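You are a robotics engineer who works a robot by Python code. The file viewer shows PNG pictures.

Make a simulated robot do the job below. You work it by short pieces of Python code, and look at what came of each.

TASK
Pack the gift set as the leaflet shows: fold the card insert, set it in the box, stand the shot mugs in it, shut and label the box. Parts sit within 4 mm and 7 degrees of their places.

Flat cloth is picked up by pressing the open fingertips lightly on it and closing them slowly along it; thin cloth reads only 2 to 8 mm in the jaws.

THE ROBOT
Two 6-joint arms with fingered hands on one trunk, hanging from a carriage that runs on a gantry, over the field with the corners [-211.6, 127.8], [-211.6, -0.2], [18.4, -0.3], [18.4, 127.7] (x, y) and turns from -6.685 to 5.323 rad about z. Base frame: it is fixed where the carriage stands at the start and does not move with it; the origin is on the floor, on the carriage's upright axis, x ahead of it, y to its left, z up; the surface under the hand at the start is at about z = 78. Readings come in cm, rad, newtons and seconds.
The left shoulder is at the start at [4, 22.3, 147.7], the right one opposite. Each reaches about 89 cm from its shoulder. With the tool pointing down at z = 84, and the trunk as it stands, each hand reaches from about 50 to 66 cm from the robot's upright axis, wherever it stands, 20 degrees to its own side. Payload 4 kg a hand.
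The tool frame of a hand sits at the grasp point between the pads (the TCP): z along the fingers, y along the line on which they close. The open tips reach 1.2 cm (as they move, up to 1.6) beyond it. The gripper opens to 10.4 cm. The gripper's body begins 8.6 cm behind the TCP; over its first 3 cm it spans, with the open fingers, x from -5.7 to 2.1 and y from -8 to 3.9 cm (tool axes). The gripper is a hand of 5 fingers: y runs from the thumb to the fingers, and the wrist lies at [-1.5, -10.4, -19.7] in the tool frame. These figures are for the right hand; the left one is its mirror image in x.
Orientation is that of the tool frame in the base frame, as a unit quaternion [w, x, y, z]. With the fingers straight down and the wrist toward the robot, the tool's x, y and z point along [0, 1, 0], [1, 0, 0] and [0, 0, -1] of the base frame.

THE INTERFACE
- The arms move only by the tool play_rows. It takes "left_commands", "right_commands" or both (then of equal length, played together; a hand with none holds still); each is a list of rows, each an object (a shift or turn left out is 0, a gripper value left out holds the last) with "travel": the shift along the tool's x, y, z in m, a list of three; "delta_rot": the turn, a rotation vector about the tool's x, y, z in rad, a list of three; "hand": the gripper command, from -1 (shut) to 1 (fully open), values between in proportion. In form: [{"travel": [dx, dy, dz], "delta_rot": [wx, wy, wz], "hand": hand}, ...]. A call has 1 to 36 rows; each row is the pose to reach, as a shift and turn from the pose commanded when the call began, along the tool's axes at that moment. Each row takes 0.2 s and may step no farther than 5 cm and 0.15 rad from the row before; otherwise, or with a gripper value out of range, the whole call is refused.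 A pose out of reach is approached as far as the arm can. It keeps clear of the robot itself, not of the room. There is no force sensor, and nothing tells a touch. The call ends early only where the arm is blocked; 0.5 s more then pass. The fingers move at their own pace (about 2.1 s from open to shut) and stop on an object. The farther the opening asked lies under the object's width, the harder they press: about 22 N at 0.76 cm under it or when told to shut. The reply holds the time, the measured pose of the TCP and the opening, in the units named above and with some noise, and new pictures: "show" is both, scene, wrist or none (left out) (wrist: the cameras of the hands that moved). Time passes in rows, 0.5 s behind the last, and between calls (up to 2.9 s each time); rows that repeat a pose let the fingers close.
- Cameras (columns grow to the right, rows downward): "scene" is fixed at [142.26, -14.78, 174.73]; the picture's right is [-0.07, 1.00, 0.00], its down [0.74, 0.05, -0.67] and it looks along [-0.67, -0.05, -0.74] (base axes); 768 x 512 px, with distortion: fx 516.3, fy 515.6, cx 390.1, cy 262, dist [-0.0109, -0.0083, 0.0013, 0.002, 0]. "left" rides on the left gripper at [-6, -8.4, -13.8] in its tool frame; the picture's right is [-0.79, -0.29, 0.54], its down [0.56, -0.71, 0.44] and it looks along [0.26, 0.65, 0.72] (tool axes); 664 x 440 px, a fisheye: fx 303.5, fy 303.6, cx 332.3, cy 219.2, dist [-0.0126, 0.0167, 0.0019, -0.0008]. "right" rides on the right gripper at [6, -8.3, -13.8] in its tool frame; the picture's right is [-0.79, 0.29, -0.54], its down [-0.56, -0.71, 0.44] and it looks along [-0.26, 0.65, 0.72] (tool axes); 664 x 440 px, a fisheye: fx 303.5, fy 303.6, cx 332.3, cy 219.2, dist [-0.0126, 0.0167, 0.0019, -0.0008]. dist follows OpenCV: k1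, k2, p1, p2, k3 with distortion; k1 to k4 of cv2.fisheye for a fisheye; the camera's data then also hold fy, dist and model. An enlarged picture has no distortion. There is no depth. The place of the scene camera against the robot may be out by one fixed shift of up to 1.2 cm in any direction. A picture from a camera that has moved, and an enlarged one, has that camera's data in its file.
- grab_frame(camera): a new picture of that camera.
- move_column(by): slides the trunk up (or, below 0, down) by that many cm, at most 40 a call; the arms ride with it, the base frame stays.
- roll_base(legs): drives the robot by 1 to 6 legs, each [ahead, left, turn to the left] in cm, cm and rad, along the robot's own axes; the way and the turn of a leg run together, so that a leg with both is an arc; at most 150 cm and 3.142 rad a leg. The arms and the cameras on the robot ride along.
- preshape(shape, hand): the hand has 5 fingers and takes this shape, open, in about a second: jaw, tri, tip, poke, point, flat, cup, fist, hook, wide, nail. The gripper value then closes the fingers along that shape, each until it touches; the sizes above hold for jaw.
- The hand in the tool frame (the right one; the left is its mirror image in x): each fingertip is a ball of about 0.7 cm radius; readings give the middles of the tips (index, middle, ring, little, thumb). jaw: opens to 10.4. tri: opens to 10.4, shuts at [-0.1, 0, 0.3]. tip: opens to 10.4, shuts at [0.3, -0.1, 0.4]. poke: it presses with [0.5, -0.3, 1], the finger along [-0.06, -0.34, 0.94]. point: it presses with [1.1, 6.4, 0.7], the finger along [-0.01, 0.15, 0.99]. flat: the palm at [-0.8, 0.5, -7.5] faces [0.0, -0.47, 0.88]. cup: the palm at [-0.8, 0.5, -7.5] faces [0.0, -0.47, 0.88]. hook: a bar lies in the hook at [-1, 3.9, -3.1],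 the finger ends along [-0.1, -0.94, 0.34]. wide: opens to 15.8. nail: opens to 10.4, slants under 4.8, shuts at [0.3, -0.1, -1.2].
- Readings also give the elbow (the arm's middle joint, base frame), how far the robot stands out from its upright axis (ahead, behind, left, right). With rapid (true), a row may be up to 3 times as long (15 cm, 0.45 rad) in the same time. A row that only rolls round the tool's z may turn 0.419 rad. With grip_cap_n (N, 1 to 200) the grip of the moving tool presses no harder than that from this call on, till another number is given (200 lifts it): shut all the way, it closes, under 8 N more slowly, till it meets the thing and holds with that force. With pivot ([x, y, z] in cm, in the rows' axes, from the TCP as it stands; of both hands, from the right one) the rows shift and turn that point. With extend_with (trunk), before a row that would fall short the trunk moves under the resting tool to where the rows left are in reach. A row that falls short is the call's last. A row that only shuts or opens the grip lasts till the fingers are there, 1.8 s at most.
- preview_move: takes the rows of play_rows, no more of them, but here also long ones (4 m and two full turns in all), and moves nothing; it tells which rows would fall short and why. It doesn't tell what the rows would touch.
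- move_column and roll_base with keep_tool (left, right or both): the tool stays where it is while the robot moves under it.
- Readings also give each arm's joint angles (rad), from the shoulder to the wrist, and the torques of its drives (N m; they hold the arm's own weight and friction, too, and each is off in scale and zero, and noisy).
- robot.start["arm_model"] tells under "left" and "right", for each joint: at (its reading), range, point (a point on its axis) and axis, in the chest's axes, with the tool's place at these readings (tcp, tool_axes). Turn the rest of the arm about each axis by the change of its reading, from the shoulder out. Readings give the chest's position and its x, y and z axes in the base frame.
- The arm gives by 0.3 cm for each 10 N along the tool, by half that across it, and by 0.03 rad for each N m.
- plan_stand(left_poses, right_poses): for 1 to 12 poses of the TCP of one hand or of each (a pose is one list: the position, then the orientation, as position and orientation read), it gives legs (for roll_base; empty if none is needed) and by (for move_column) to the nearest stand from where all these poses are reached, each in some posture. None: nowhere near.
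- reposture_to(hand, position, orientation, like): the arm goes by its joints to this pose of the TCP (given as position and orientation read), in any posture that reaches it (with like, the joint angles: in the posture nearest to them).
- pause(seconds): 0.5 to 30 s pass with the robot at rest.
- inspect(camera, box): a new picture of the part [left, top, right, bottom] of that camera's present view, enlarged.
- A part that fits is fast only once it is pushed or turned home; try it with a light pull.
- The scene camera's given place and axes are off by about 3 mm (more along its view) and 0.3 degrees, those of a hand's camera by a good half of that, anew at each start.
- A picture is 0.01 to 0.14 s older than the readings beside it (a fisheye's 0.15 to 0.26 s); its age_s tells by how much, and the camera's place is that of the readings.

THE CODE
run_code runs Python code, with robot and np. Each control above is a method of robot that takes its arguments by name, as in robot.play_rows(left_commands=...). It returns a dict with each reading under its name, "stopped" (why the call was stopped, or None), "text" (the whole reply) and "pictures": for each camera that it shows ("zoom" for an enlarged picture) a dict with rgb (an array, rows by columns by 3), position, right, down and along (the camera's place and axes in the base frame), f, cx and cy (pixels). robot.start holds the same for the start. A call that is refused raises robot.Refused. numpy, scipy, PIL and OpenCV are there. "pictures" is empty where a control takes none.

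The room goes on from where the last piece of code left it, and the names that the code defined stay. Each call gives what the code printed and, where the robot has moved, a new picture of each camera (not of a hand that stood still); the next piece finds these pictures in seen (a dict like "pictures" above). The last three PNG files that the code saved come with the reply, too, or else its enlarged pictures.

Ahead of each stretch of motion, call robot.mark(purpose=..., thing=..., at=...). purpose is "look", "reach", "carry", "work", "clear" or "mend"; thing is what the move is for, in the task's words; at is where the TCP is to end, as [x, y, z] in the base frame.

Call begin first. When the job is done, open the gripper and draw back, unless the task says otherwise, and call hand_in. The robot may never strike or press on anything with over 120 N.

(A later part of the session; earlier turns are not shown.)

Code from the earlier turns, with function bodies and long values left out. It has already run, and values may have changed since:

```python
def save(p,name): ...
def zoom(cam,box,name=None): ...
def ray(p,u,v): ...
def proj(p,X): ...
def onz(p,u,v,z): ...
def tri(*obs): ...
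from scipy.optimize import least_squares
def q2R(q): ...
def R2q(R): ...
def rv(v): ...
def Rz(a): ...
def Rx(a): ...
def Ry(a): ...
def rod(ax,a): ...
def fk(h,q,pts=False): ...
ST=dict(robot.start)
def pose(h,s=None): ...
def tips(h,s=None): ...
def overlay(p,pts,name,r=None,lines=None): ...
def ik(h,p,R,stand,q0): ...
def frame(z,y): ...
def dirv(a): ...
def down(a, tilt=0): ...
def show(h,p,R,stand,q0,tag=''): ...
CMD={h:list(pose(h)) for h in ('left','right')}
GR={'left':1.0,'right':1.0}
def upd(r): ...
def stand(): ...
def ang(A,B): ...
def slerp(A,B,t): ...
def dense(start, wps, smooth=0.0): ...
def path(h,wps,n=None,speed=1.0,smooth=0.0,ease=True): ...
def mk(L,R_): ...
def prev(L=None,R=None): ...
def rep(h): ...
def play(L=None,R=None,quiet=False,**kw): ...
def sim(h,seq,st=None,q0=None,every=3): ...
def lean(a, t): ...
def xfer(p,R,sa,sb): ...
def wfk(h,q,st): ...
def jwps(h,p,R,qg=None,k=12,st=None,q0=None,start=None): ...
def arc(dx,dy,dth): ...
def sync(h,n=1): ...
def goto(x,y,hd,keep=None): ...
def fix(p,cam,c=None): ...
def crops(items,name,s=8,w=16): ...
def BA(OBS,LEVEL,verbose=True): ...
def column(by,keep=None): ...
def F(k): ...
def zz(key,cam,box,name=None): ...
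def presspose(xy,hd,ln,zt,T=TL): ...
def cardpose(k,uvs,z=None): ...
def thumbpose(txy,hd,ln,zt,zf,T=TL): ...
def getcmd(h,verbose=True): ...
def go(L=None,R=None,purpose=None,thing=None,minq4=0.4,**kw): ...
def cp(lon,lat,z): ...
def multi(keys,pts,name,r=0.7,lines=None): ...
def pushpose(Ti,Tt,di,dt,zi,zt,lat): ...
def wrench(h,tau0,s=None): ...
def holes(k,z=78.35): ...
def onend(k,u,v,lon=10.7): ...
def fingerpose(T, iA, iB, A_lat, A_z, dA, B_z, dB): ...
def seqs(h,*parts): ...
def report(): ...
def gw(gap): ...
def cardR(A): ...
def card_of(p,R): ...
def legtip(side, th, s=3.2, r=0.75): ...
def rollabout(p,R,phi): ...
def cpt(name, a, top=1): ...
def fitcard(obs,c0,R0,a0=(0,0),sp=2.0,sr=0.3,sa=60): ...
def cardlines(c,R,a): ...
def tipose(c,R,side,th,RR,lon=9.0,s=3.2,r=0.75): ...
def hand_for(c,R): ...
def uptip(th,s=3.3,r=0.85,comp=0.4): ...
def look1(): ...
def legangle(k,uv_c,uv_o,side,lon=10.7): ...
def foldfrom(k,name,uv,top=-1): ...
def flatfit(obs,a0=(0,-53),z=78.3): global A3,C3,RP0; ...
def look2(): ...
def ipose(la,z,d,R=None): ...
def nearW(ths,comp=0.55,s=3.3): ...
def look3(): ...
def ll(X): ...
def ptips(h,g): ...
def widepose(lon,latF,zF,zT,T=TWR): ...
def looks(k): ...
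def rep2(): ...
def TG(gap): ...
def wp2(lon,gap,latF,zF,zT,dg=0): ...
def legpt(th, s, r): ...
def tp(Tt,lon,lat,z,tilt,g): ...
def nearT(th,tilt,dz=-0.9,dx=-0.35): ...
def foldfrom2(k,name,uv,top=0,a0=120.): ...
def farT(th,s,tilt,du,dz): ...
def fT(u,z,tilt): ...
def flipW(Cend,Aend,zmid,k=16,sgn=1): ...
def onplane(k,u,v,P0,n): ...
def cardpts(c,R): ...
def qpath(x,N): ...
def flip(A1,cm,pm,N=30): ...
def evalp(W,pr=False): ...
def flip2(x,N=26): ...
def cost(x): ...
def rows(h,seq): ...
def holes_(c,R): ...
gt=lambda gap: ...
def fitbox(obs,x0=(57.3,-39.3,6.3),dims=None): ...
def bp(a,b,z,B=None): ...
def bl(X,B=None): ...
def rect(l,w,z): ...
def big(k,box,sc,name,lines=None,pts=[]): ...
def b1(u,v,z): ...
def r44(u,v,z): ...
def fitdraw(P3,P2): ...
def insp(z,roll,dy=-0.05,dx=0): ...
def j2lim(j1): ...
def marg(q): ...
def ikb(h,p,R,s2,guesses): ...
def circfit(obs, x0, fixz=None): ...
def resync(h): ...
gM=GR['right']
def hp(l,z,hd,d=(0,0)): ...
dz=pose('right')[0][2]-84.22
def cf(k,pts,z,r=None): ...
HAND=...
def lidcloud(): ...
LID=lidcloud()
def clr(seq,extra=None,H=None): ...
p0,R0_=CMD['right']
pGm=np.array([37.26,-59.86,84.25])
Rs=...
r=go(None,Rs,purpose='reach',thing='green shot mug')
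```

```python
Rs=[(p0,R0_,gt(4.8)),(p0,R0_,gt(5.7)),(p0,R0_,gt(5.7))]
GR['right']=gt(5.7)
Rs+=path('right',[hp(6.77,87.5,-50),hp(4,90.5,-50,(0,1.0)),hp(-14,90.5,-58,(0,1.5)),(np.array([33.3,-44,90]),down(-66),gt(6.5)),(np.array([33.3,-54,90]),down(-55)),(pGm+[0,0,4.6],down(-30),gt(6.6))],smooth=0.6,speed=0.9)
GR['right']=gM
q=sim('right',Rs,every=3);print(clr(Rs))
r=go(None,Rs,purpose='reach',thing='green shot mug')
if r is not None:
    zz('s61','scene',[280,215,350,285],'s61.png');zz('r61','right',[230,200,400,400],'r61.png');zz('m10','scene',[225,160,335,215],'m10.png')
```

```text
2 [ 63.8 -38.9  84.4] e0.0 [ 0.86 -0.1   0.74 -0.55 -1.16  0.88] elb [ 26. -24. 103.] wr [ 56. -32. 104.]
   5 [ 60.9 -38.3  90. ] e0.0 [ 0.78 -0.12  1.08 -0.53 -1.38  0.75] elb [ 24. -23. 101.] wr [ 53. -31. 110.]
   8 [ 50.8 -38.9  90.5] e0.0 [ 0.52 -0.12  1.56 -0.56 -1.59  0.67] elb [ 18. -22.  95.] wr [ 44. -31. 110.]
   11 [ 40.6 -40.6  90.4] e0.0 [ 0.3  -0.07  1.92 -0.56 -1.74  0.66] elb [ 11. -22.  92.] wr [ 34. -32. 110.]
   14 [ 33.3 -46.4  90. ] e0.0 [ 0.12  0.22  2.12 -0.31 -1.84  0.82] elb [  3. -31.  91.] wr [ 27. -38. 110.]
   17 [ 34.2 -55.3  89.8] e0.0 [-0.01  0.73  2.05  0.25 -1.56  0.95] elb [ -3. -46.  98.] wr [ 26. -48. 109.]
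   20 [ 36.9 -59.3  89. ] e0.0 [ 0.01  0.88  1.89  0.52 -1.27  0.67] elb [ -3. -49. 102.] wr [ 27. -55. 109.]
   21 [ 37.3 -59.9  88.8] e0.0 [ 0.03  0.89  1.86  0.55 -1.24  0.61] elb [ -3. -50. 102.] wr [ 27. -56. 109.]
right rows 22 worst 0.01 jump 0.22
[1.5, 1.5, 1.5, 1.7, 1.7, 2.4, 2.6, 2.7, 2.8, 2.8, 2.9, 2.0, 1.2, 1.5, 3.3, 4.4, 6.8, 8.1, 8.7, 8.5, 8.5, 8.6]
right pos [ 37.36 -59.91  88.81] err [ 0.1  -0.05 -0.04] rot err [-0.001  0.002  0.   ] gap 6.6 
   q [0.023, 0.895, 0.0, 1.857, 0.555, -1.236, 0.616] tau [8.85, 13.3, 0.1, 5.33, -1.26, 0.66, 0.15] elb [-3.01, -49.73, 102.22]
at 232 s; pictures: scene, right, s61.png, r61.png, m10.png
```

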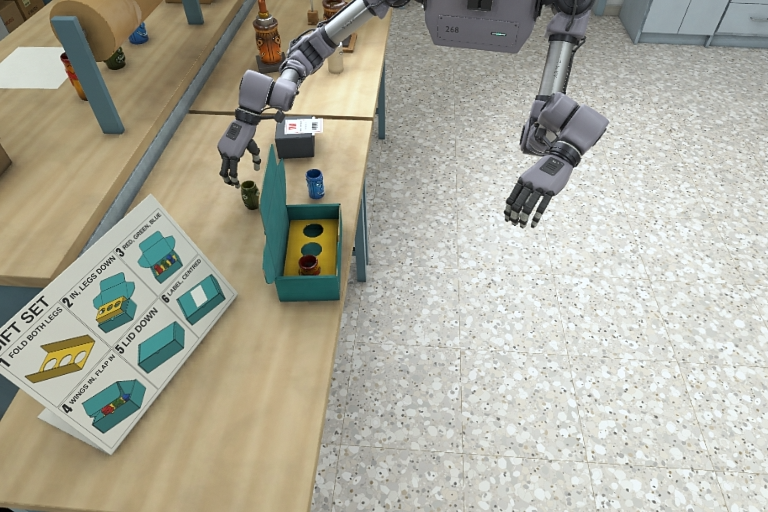

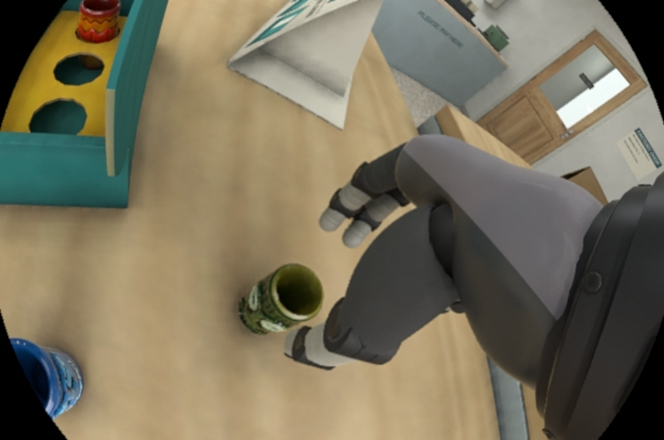

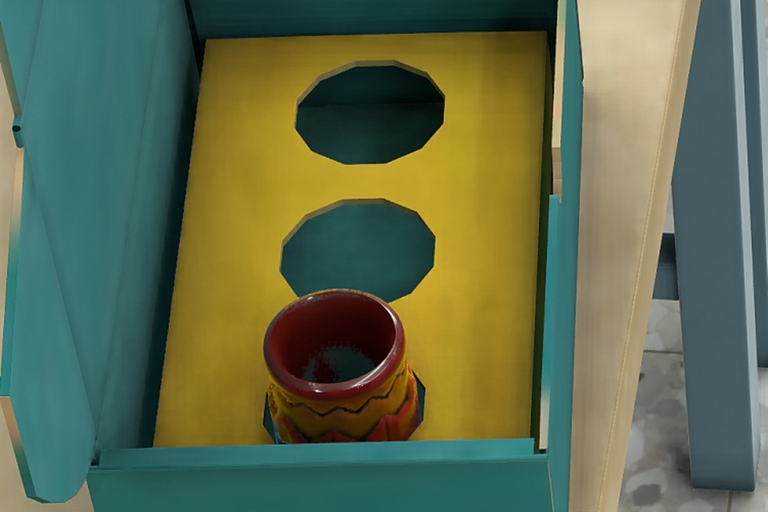

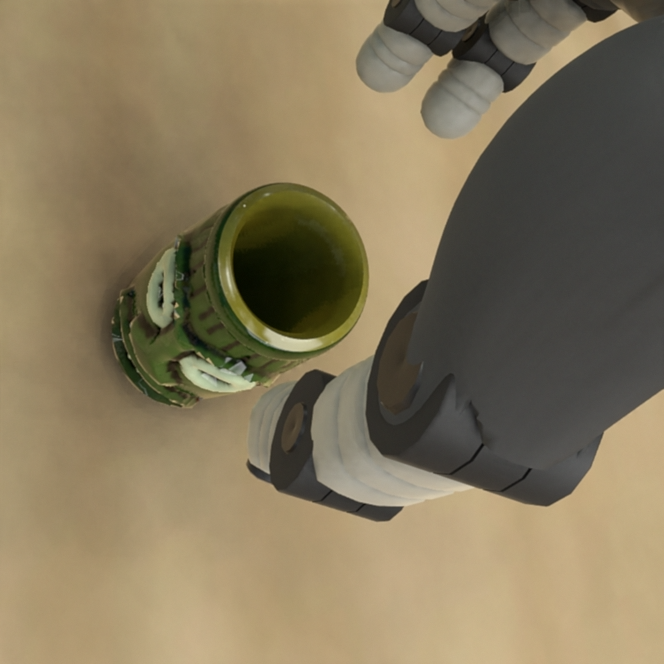

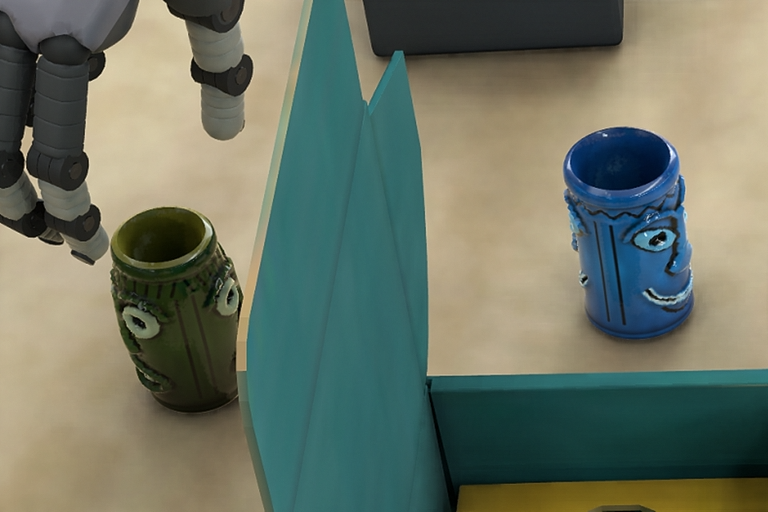

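```python
o61=[('r61',u,v) for u,v in[(285,183),(325,195),(355,228),(369,275),(358,320),(330,346),(295,353),(255,338),(227,303),(218,260),(227,218),(250,193)]]
g1=circfit(o61+[('m10',u,v) for u,v in[(167,206),(200,213),(216,238),(198,268),(160,279),(124,269),(110,246),(128,218)]],(37.2,-59.9,85.4,2.0))
circfit(o61,(37.2,-59.9,85.4,2.0),85.4);circfit([('r61',u,v) for u,v in[(111,335),(118,365),(140,392),(170,405),(195,404),(116,305)]],(37.2,-59.9,78.4,2.1),78.4)
```

```text
[ 37.34 -59.94  85.38   2.02] box [-21.77 -18.21] 0.29
[ 37.34 -60.    85.4    1.95] box [-21.77 -18.27] 0.03
[ 37.27 -60.    78.4    2.06] box [-21.85 -18.26] 0.01
at 232 s; pictures: none, as the robot has not moved
```

```python
pM=np.array([37.27,-59.93,84.35]);RM=down(-30)
Rs=path('right',[(pM+[0,0,2],RM,gt(6.2)),(pM,RM,gt(5.8))],n=5)
Rs+=[(pM,RM,gt(4.8)),(pM,RM,gt(3.0)),(pM,RM,gt(3.0)),(pM,RM,gt(3.0))]
r=go(None,Rs,purpose='reach',thing='green shot mug')
if r is not None:
    print(ST['right_fingertips'])
    zz('m11','scene',[225,160,335,215],'m11.png');zz('r62','right',[230,170,400,370],'r62.png')
    gM=GR['right']
    Rs=path('right',[(pM+[-1.5,1,5],down(-34)),(np.array([32.3,-54,92.8]),down(-55)),(np.array([32.3,-44,94.0]),down(-64,3)),hp(-17,94.0,-58,(0,1.8)),hp(-8,93.8,-52,(0,1.0)),hp(-1.5,93.3,-50,(0,0.3)),hp(-0.05,89.9,-50)],smooth=0.5,speed=0.9)
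    q=sim('right',Rs,every=3);print(clr(Rs,[[0,2.3,6],[2.3,0,6],[2.3,0,2]]))
    for p,R,g in Rs: print(bl(p).round(1),end='')
```

```text
right pos [ 37.4  -59.83  84.28] err [ 0.13  0.1  -0.07] rot err [-0.001  0.002 -0.003] gap 3.73 
   q [0.019, 0.789, 0.0, 1.772, 0.473, -1.169, 0.55] tau [9.71, 12.5, 0.1, 6.01, -1.1, 0.54, 0.12] elb [-2.83, -47.16, 99.3]
[[0.78, 2.56, 0.39], [-0.97, 2.57, 0.42], [-2.71, -0.72, -6.25], [-4.28, -1.07, -6.63], [0.02, -2.73, 0.29]]
   2 [ 35.2 -58.2  89.9] e0.0 [-0.06  0.93  1.98  0.48 -1.31  0.84] elb [ -5. -50. 103.] wr [ 26. -53. 110.]
   5 [ 32.4 -53.4  92.8] e0.0 [ 0.    0.73  2.18  0.21 -1.73  1.04] elb [ -3. -46.  98.] wr [ 25. -46. 112.]
   8 [ 33.  -43.8  94. ] e0.0 [ 0.19  0.08  2.2  -0.49 -1.9   0.66] elb [  6. -27.  90.] wr [ 27. -34. 113.]
   11 [ 41.9 -39.5  94. ] e0.0 [ 0.39 -0.11  1.93 -0.58 -1.8   0.56] elb [ 14. -22.  93.] wr [ 35. -32. 114.]
   14 [ 52.3 -39.4  93.6] e0.0 [ 0.6  -0.1   1.55 -0.52 -1.63  0.59] elb [ 20. -23.  97.] wr [ 45. -32. 113.]
   17 [ 57.  -39.6  89.9] e0.0 [ 0.67 -0.1   1.29 -0.5  -1.46  0.68] elb [ 21. -23.  98.] wr [ 49. -33. 110.]
right rows 18 worst 0.01 jump 0.26
[7.3, 8.4, 9.5, 8.4, 7.6, 6.7, 5.6, 4.3, 3.0, 2.4, 2.5, 3.0, 2.8, 2.5, 2.3, 1.9, 1.7, 1.6]
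[-22.1 -17.9  85.5][-22.8 -17.4  87.8][-23.7 -16.2  89.9][-24.5 -14.7  90.9][-25.4 -13.1  91.9][-26.  -11.2  92.8][-25.8  -8.   93.3][-25.4  -4.6  93.7][-24.4  -1.8  94. ][-21.5  -0.2  94. ][-18.4   1.2  94. ][-15.1   1.6  94. ][-11.6   1.3  93.9][-8.2  1.  93.8][-4.8  0.7 93.6][-1.8  0.3 92.8][-0.5  0.1 91. ][-0.1  0.  89.9]
at 236 s; pictures: scene, right, m11.png, r62.png
```

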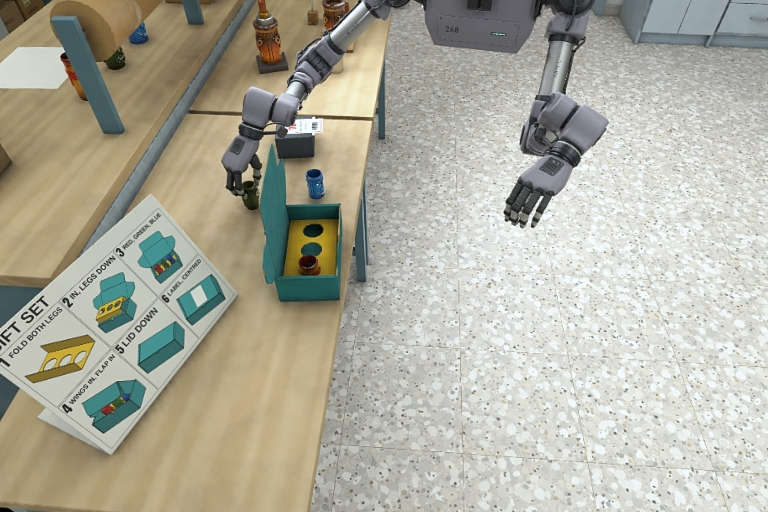

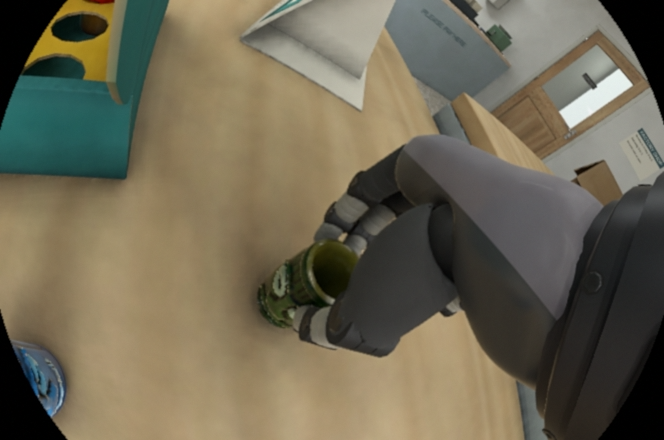

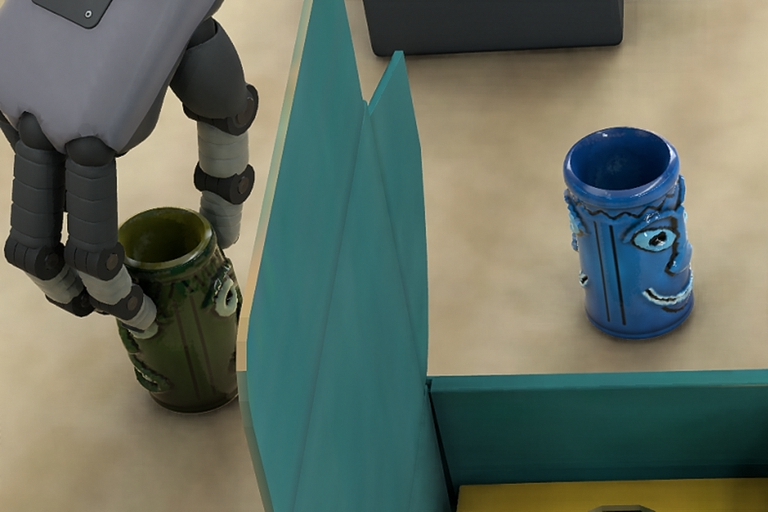

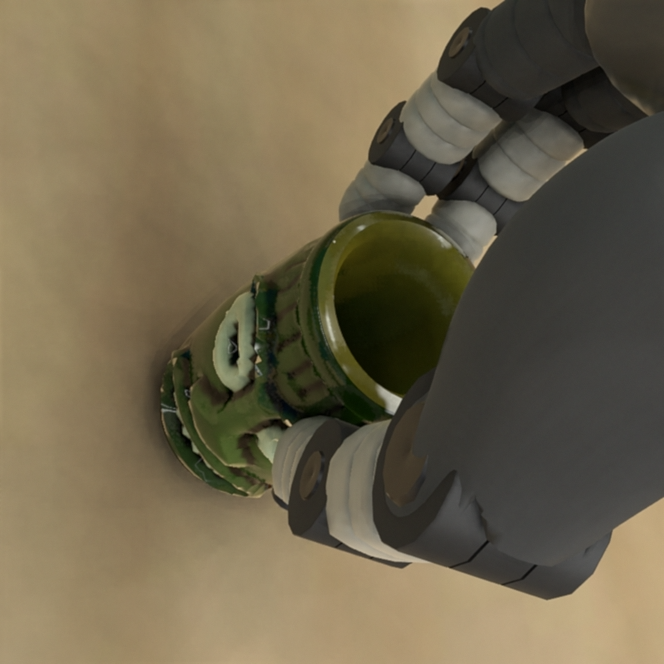

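```python
r=go(None,Rs,purpose='carry',thing='green shot mug')
if r is not None:
    print(ST['right_fingertips'])
    zz('s63','scene',[280,205,350,275],'s63.png');zz('r63','right',[200,190,370,380],'r63.png')
```

```text
right pos [ 57.02 -39.56  90.  ] err [-0.01 -0.    0.1 ] rot err [ 0.001 -0.002 -0.   ] gap 3.67 
   q [0.667, -0.094, 0.0, 1.292, -0.501, -1.463, 0.681] tau [19.07, -0.78, 0.01, 8.02, -1.24, 0.7, 0.17] elb [21.4, -23.13, 98.49]
[[0.76, 2.57, 0.4], [-1.03, 2.51, 0.31], [-2.76, -0.36, -6.56], [-4.3, -0.67, -7.1], [0.02, -2.73, 0.29]]
at 240 s; pictures: scene, right, s63.png, r63.png
```

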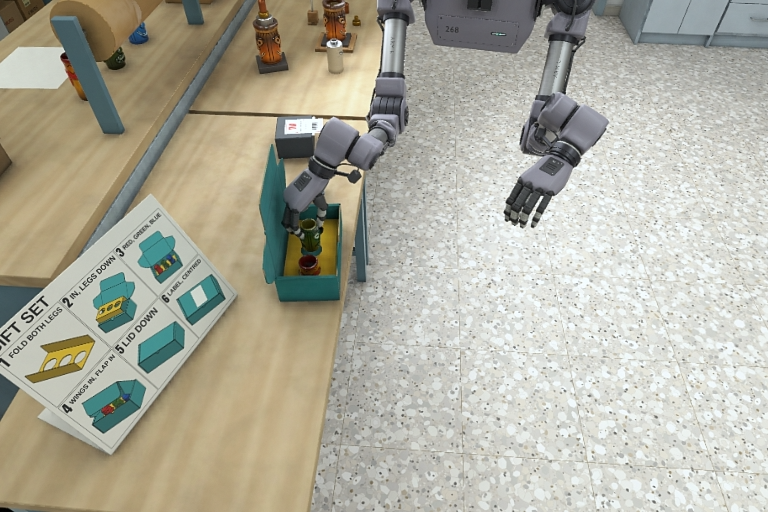

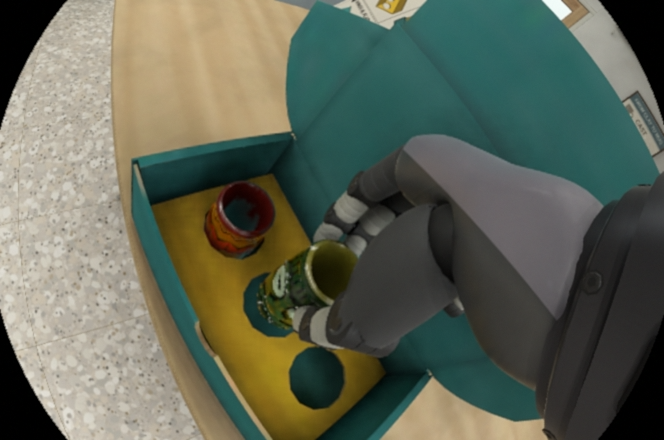

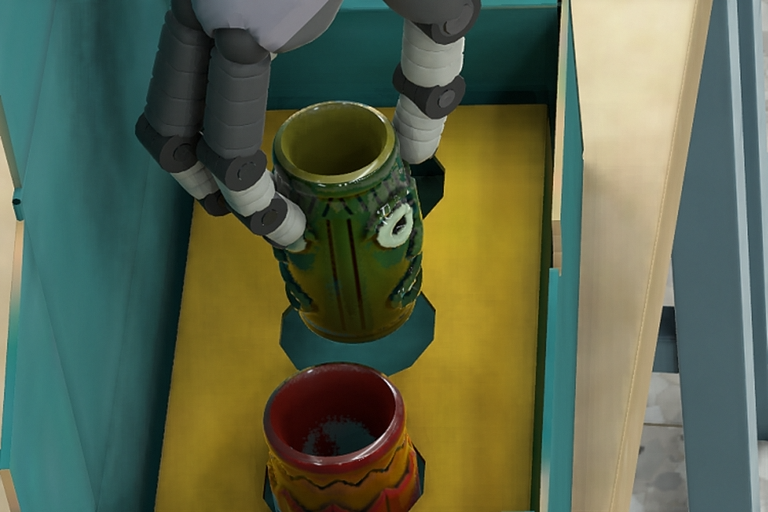

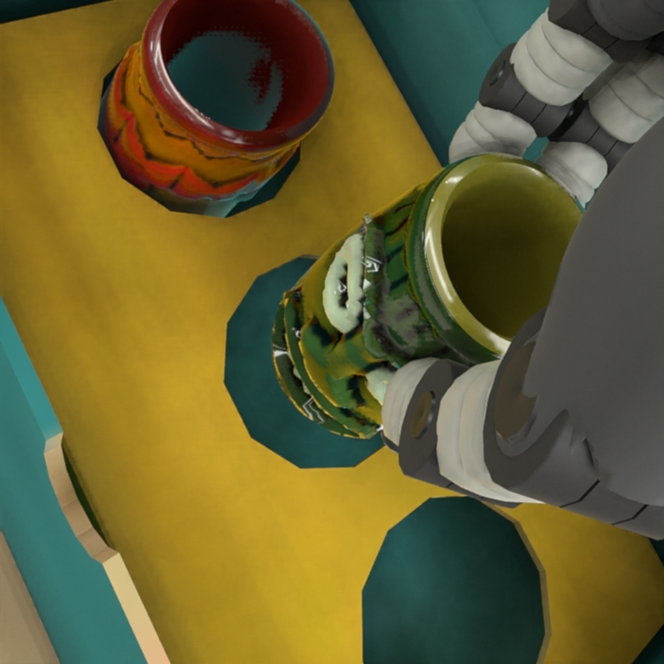

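```python
dz=pose('right')[0][2]-84.3
h_=cf('r63',[(304,255),(259,276),(227,322),(224,381),(250,436),(300,468),(352,466)],82.48,2.63)
m_=cf('r63',[(424,235),(433,190),(462,162),(500,153),(545,167),(578,198),(435,285),(465,328),(497,350)],85.4+dz,1.95)
b_=cf('s63',[(298,312),(315,334),(350,343),(385,336),(408,318)],78.3+dz,1.9)
h2=cf('s63',[(280,317),(280,346),(300,372),(436,309),(434,341),(414,364),(421,291)],82.48,2.63)
d=h_-m_;print(d,h2-b_)
if np.abs(d).max()<0.3:
    o=(-0.05+0.7*d[0],0.7*d[1])
    Rs=seqs('right',([hp(0,88.0,-50,o)],dict(n=4)),([hp(0,85.1,-50,o)],dict(n=4)),([hp(0,84.5,-50,o)],dict(n=2)))
    r=go(None,Rs,purpose='carry',thing='green shot mug')
    if r is not None:
        zz('s64','scene',[280,205,350,275],'s64.png');zz('r64','right',[200,150,370,380],'r64.png')
```

```text
r63 z 82.5 box [0.02 0.1 ] xy [ 57.09 -39.45] r 2.3 0.01
r63 z 91.1 box [0.02 0.09] xy [ 57.1  -39.46] r 2.3 0.04
s63 z 84.0 box [0.17 0.11] xy [ 57.25 -39.42] r 2.3 0.04
s63 z 82.5 box [-0.08 -0.02] xy [ 57.   -39.58] r 2.3 0.08
[-0.00043145  0.01684654] [-0.25800188 -0.13310366]
right pos [ 57.13 -39.48  84.71] err [0.1  0.07 0.21] rot err [ 0.001 -0.002 -0.   ] gap 3.67 
   q [0.616, -0.087, 0.0, 1.201, -0.506, -1.335, 0.747] tau [17.96, -0.31, -0.01, 6.89, -0.88, 0.43, 0.1] elb [20.09, -23.27, 97.37]
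at 242 s; pictures: scene, right, s64.png, r64.png
```

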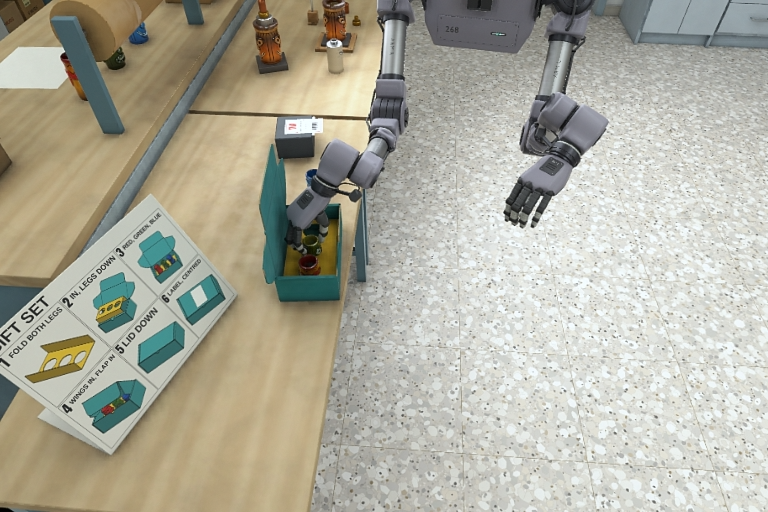

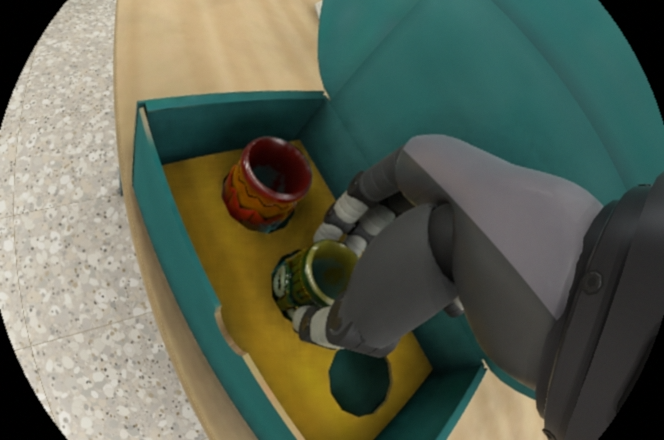

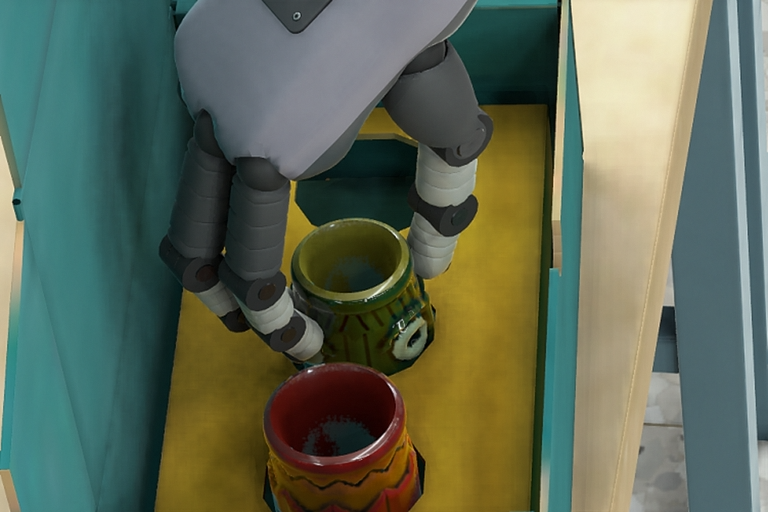

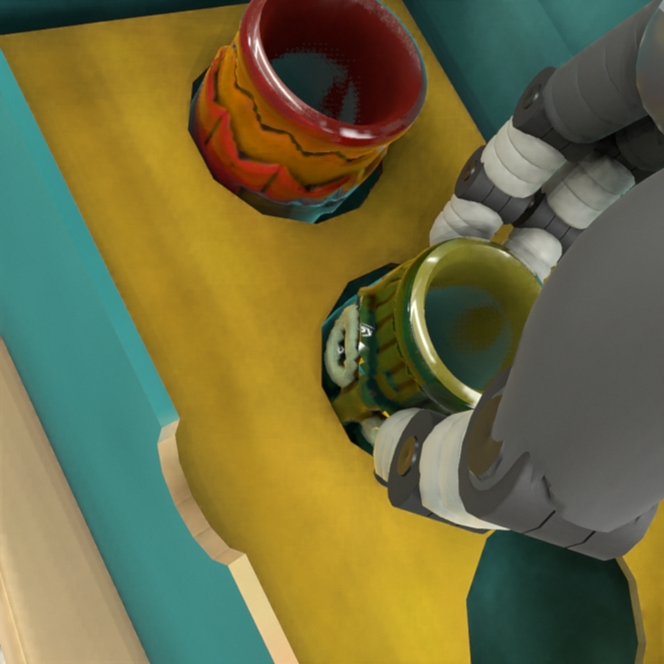

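```python
p0,R0_=CMD['right'];pBm=np.array([31.3,-43.0,84.3])
Rs=[(p0,R0_,gt(4.6)),(p0,R0_,gt(5.4)),(p0,R0_,gt(5.4))]
GR['right']=gt(5.4)
Rs+=path('right',[hp(-0.05,87.5,-50),hp(-2.5,90.0,-51,(0,1.0)),hp(-15,90.0,-58,(0,1.8)),(pBm+[0,0,4.6],down(-66),gt(6.8))],smooth=0.6,speed=0.95)
GR['right']=gM
q=sim('right',Rs,every=3);print(clr(Rs));show('right',pBm,down(-66),stand(),q)
r=go(None,Rs,purpose='reach',thing='blue shot mug')
if r is not None:
    zz('s65','scene',[280,205,350,275],'s65.png');zz('r65','right',[230,200,400,400],'r65.png');zz('m12','scene',[225,160,335,215],'m12.png')
```

```text
2 [ 57.  -39.5  84.5] e0.0 [ 0.61 -0.09  1.2  -0.51 -1.33  0.74] elb [ 20. -23.  97.] wr [ 49. -33. 104.]
   5 [ 54.3 -39.   89.6] e0.0 [ 0.59 -0.11  1.42 -0.53 -1.51  0.67] elb [ 19. -22.  97.] wr [ 47. -32. 109.]
   8 [ 44.4 -39.2  90. ] e0.0 [ 0.37 -0.12  1.8  -0.58 -1.67  0.64] elb [ 13. -21.  93.] wr [ 37. -31. 110.]
   11 [ 34.8 -41.8  89.3] e0.0 [ 0.15 -0.01  2.08 -0.53 -1.78  0.71] elb [  6. -24.  90.] wr [ 29. -33. 109.]
   13 [ 31.3 -43.   88.9] e0.0 [ 0.06  0.07  2.17 -0.48 -1.82  0.78] elb [  2. -26.  89.] wr [ 26. -34. 109.]
right rows 14 worst 0.02 jump 0.14
[1.5, 1.5, 1.5, 1.7, 1.8, 2.3, 2.7, 2.8, 3.0, 2.8, 2.1, 2.5, 3.8, 4.8]
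 right err 0.00 q [-0.02  0.06  2.09 -0.48 -1.68  0.85] elb [ -0. -25.  89.] wr [ 26. -34. 104.]
right pos [ 31.42 -43.03  88.98] err [ 0.12 -0.03  0.08] rot err [0.002 0.    0.01 ] gap 6.69 
   q [0.059, 0.079, 0.0, 2.175, -0.466, -1.826, 0.778] tau [8.93, 1.73, 0.09, 6.33, -1.15, 0.42, 0.07] elb [2.22, -26.33, 89.46]
at 247 s; pictures: scene, right, s65.png, r65.png, m12.png
```

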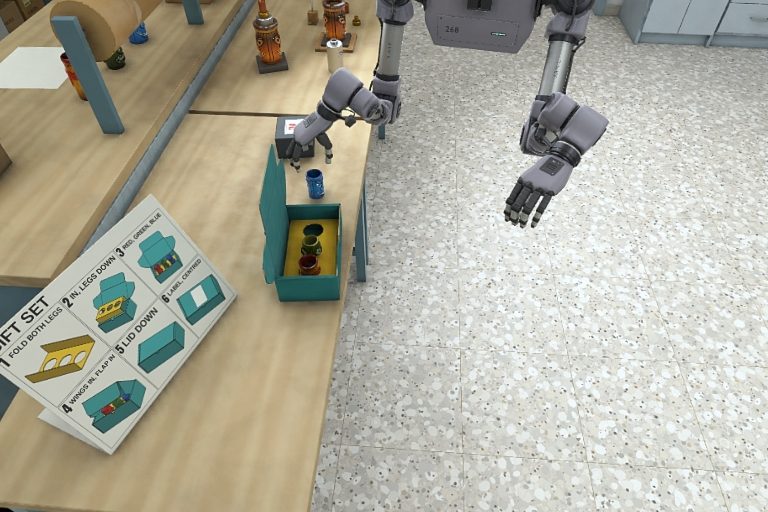

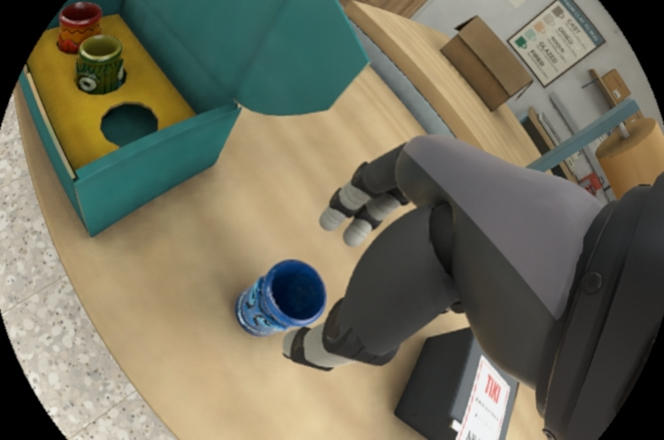

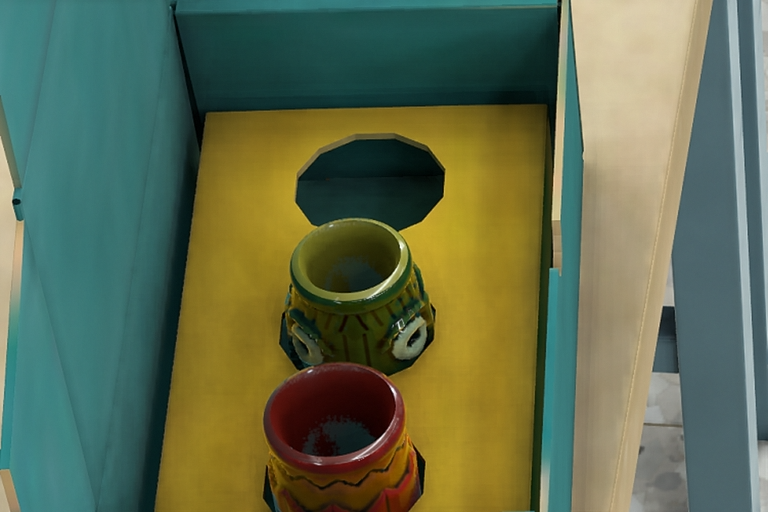

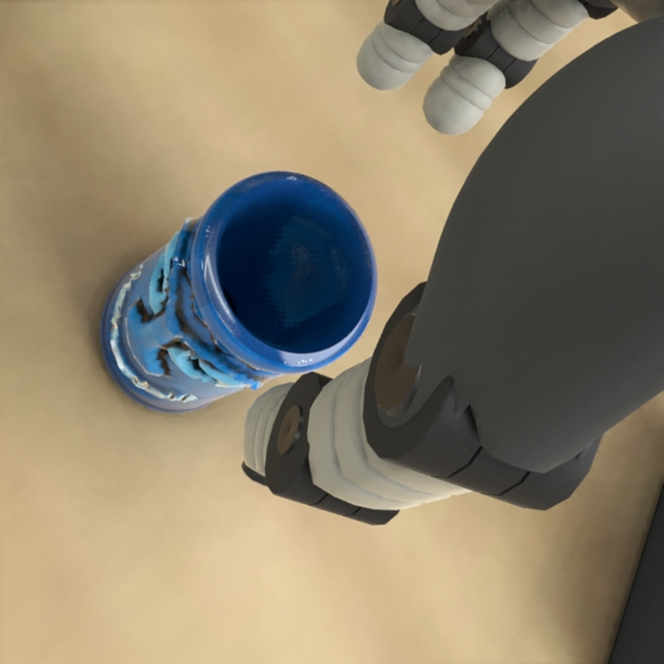

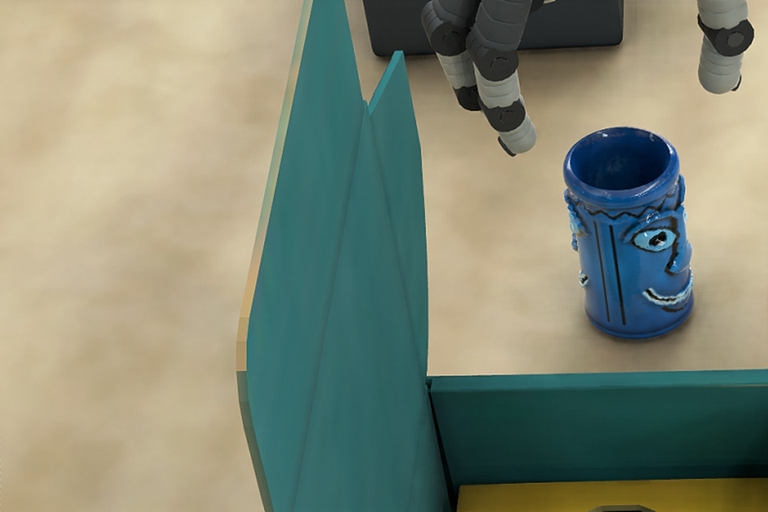

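```python
o65=[('r65',u,v) for u,v in[(285,171),(330,185),(363,222),(378,275),(367,325),(335,360),(295,373),(245,360),(205,315),(191,265),(205,218),(240,183)]]
b1_=circfit(o65+[('m12',u,v) for u,v in[(621,126),(660,135),(680,165),(665,196),(625,206),(582,194),(563,167),(580,138)]],(31.3,-43,85.4,2.3))
circfit(o65,(31.3,-43,85.4,2.3),85.4);circfit([('r65',u,v) for u,v in[(101,335),(108,365),(132,396),(165,411),(200,408),(108,298)]],(31.3,-43,78.4,2.2),78.4)
zz('lab2','right',[390,320,530,440],'lab2.png');zz('lab3','scene',[268,108,332,162],'lab3.png')
pM=np.array([b1_[0]-0.06,b1_[1]+0.06,84.3]);RM=down(-66);print(pM)
if np.linalg.norm(pM[:2]-pBm[:2])<0.5:
    Rs=path('right',[(pM+[0,0,2],RM,gt(6.5)),(pM,RM,gt(6.2))],n=5)
    Rs+=[(pM,RM,gt(5.2)),(pM,RM,gt(3.4)),(pM,RM,gt(3.4)),(pM,RM,gt(3.4))]
    r=go(None,Rs,purpose='reach',thing='blue shot mug')
    print(ST['right_fingertips']);zz('r66','right',[230,170,400,370],'r66.png')
```

```text
[ 31.35 -43.05  85.37   2.38] box [-25.96  -0.78] 0.33
[ 31.35 -43.1   85.4    2.34] box [-25.97  -0.83] 0.09
[ 31.34 -43.13  78.4    2.27] box [-25.98  -0.86] 0.01
[ 31.29209027 -42.99076954  84.3       ]
right pos [ 31.33 -42.97  84.28] err [ 0.04  0.02 -0.02] rot err [0.   0.   0.01] gap 3.94 
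   q [-0.023, 0.066, 0.0, 2.093, -0.468, -1.677, 0.853] tau [7.72, 1.94, 0.05, 7.33, -1.22, 0.51, 0.1] elb [-0.52, -25.32, 89.07]
[[0.82, 2.8, 0.48], [-1.06, 2.8, 0.42], [-2.73, -0.62, -6.25], [-4.17, -0.85, -6.86], [-0.03, -2.62, 0.26]]
at 251 s; pictures: scene, right, lab2.png, lab3.png, r66.png
```

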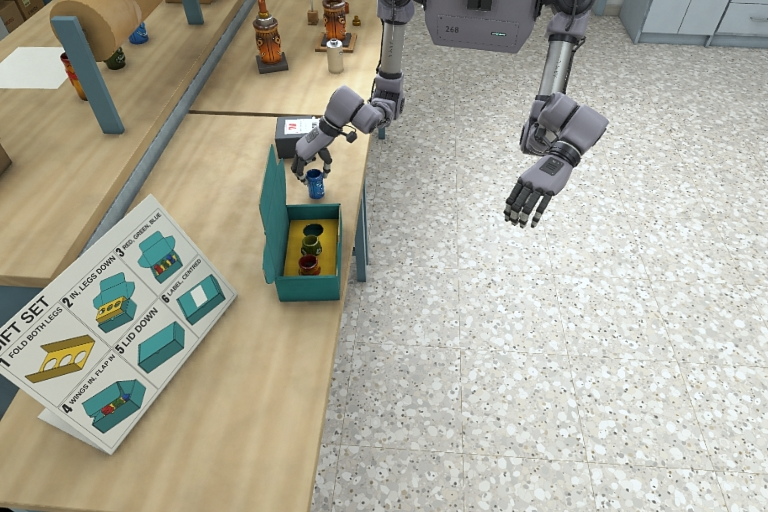

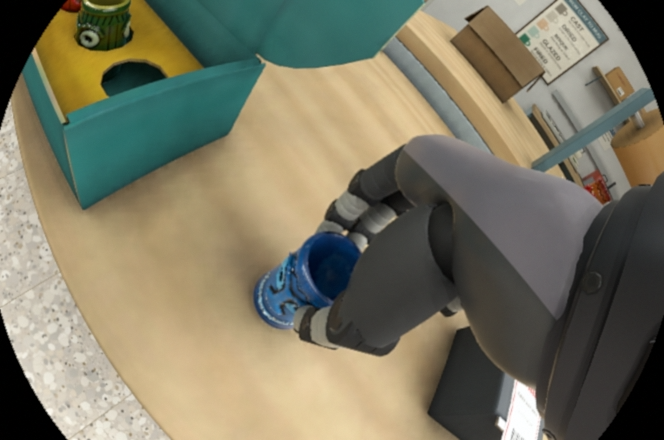

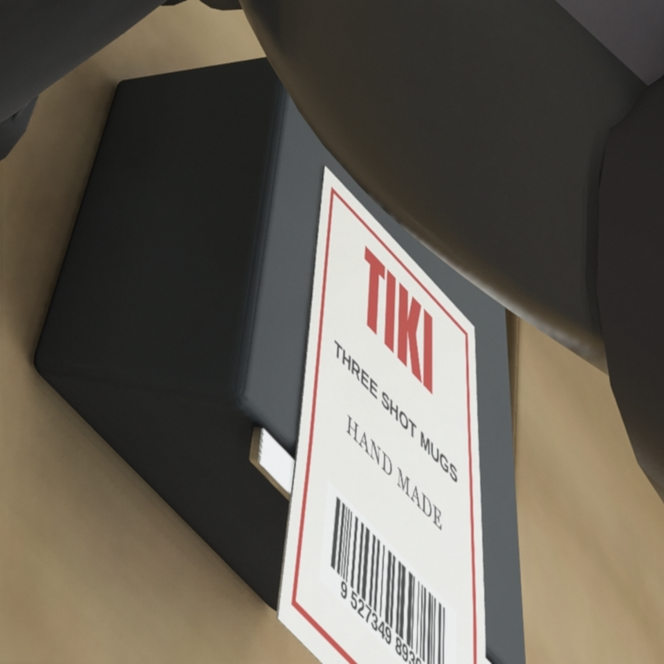

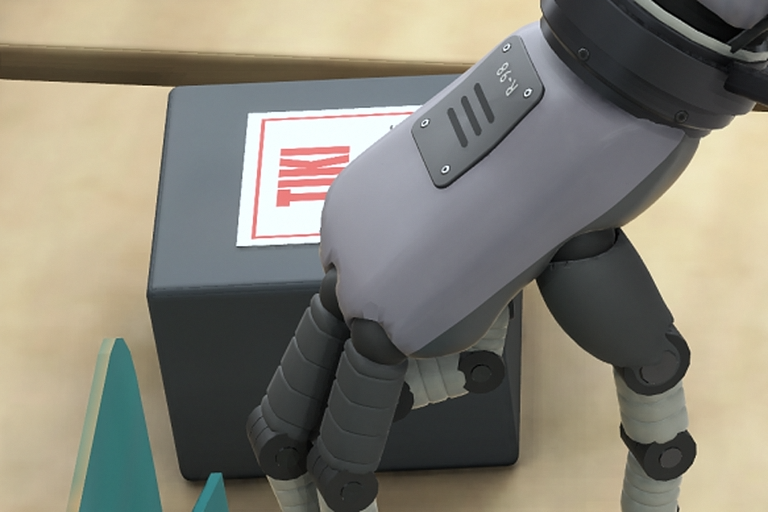

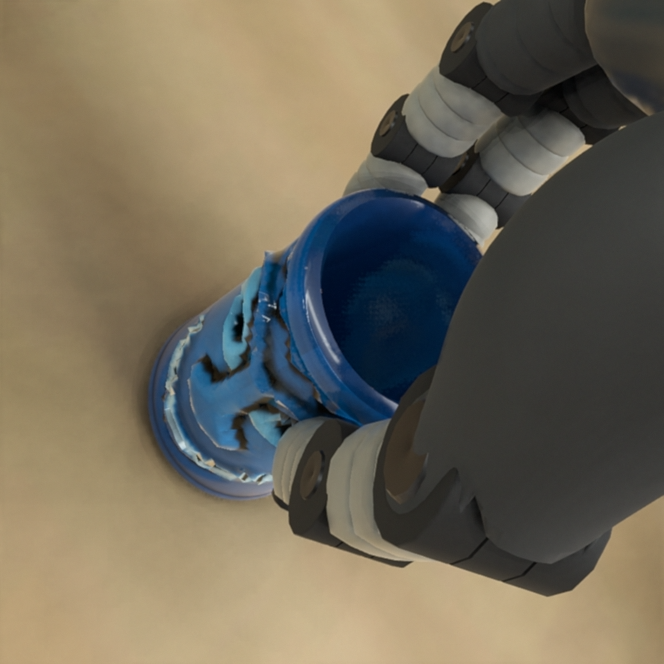

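```python
gM=GR['right']
Rs=path('right',[(pM+[0.8,0.6,6],down(-65)),hp(-19,93.9,-58,(0,1.6)),hp(-8,93.9,-51,(0,0.5)),hp(-6.83,89.9,-50)],smooth=0.45,speed=0.95)
q=sim('right',Rs,every=3);print(clr(Rs,[[0,2.3,6],[2.3,0,6],[2.3,0,2]]))
for p,R,g in Rs: print(bl(p).round(1),end='')
ok=all(p[2]>93.3 for p,R,g in Rs if -15.2<bl(p)[0]<-9.0)
r=go(None,Rs,purpose='carry',thing='blue shot mug') if ok else None
if r is not None:
    print(ST['right_fingertips'])
    zz('s67','scene',[280,195,350,265],'s67.png');zz('r67','right',[200,190,370,380],'r67.png')
```

```text
2 [ 33.  -42.   90.8] e0.0 [ 0.14  0.01  2.16 -0.52 -1.85  0.69] elb [  5. -24.  90.] wr [ 27. -33. 111.]
   5 [ 42.4 -39.9  93.9] e0.0 [ 0.39 -0.09  1.92 -0.55 -1.79  0.55] elb [ 14. -22.  93.] wr [ 35. -32. 114.]
   8 [ 49.9 -40.2  91. ] e0.0 [ 0.5  -0.08  1.63 -0.48 -1.61  0.59] elb [ 17. -23.  95.] wr [ 42. -33. 111.]
   9 [ 50.3 -40.3  89.9] e0.0 [ 0.49 -0.07  1.6  -0.48 -1.57  0.6 ] elb [ 17. -23.  95.] wr [ 42. -33. 110.]
right rows 10 worst 0.00 jump 0.12
[5.7, 4.5, 3.5, 3.1, 2.8, 2.6, 2.3, 2.0, 1.6, 1.5]
[-25.8  -0.6  85.5][-25.5  -0.4  88. ][-24.2   0.1  90.8][-21.3   0.9  92.6][-18.2   1.5  93.8][-14.7   1.2  93.9][-11.1   0.8  93.9][-8.1  0.4 93.3][-7.2  0.1 91. ][-6.8  0.  89.9]right pos [ 50.29 -40.27  89.93] err [-0.   -0.    0.03] rot err [0.006 0.002 0.004] gap 3.94 
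   q [0.494, -0.065, 0.0, 1.602, -0.463, -1.578, 0.6] tau [16.41, -0.52, 0.02, 7.86, -1.24, 0.74, 0.16] elb [16.59, -23.79, 94.67]
[[0.82, 2.8, 0.48], [-1.06, 2.71, 0.45], [-2.7, -0.42, -6.42], [-4.29, -0.71, -7.08], [0.09, -2.74, 0.34]]
at 253 s; pictures: scene, right, s67.png, r67.png
```

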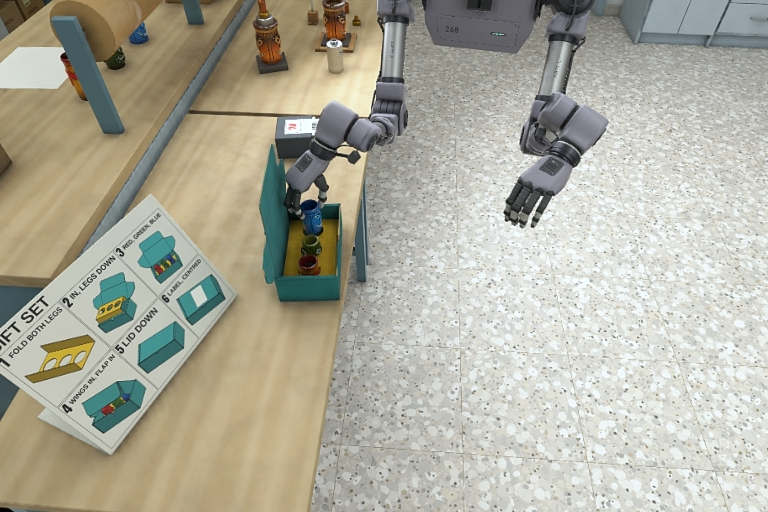

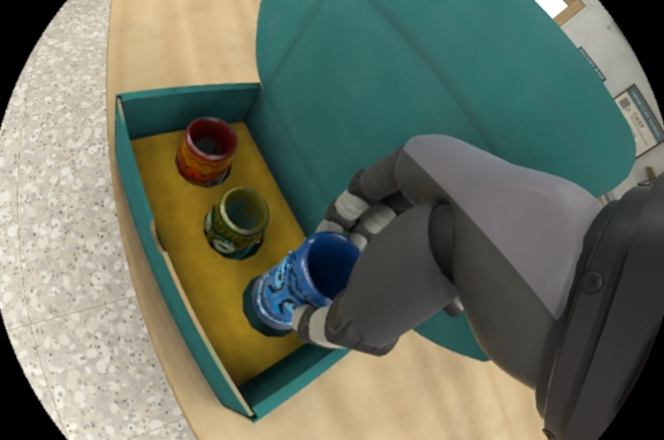

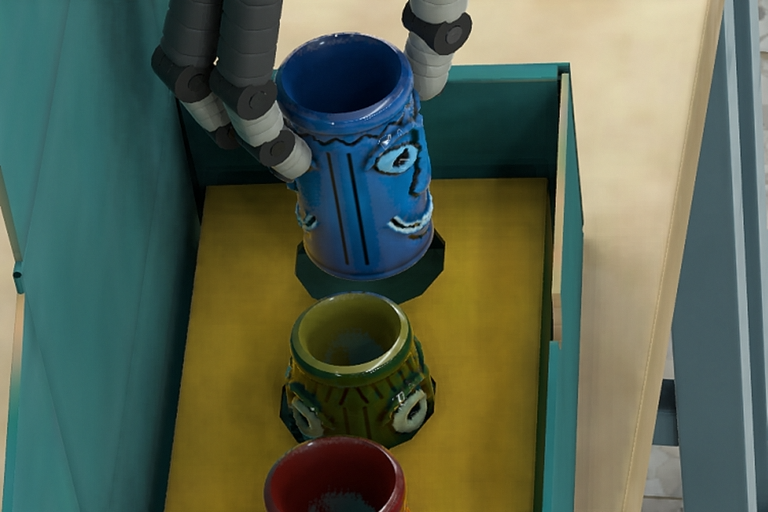

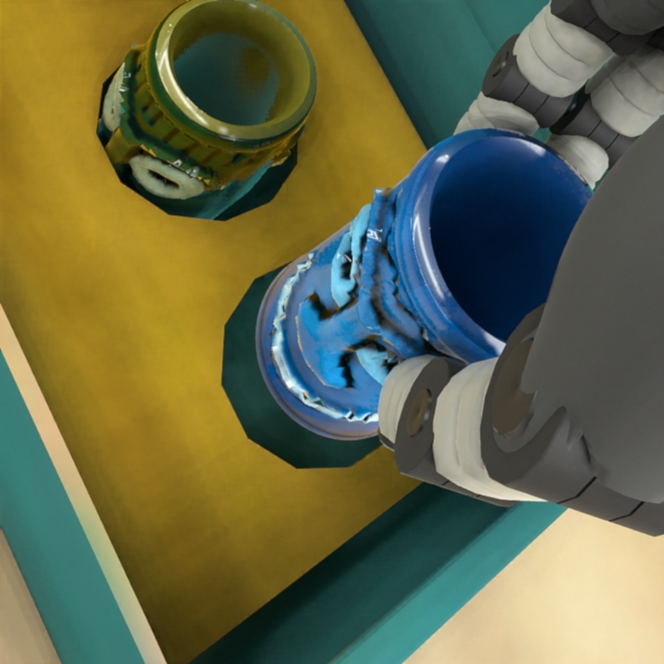

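```python
dz=pose('right')[0][2]-84.28
h_=cf('r67',[(255,279),(224,325),(222,385),(249,439),(299,468),(351,466)],82.48,2.63)
m_=cf('r67',[(277,276),(259,310),(257,355),(275,398),(305,427),(345,440),(376,435)],78.4+dz,2.27)
t_=cf('r67',[(398,215),(410,172),(442,141),(490,128),(545,144),(585,182),(410,285),(450,338),(495,360)],85.4+dz,2.34)
d=h_-m_;print(d)
if np.abs(d).max()<0.3:
    o=(0.8*d[0],0.8*d[1])
    Rs=seqs('right',([hp(-6.83,88.0,-50,o)],dict(n=4)),([hp(-6.83,85.1,-50,o)],dict(n=4)),([hp(-6.83,84.47,-50,o)],dict(n=2)))
    r=go(None,Rs,purpose='carry',thing='blue shot mug')
    if r is not None:
        zz('s68','scene',[280,195,350,265],'s68.png');zz('r68','right',[160,100,400,400],'r68.png')
```

```text
r67 z 82.5 box [-6.67  0.09] xy [ 50.44 -40.16] r 2.3 0.02
r67 z 84.1 box [-6.55  0.07] xy [ 50.56 -40.17] r 2.3 0.01
r67 z 91.1 box [-6.55 -0.05] xy [ 50.58 -40.28] r 2.3 0.15
[-0.11568105  0.01964366]
right pos [ 50.25 -40.22  84.64] err [0.05 0.04 0.17] rot err [ 0.006 -0.004  0.004] gap 3.94 
   q [0.422, -0.061, 0.0, 1.527, -0.464, -1.442, 0.663] tau [14.98, 0.16, 0.01, 7.54, -1.18, 0.43, 0.08] elb [14.57, -23.54, 93.62]
at 255 s; pictures: scene, right, s68.png, r68.png
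```

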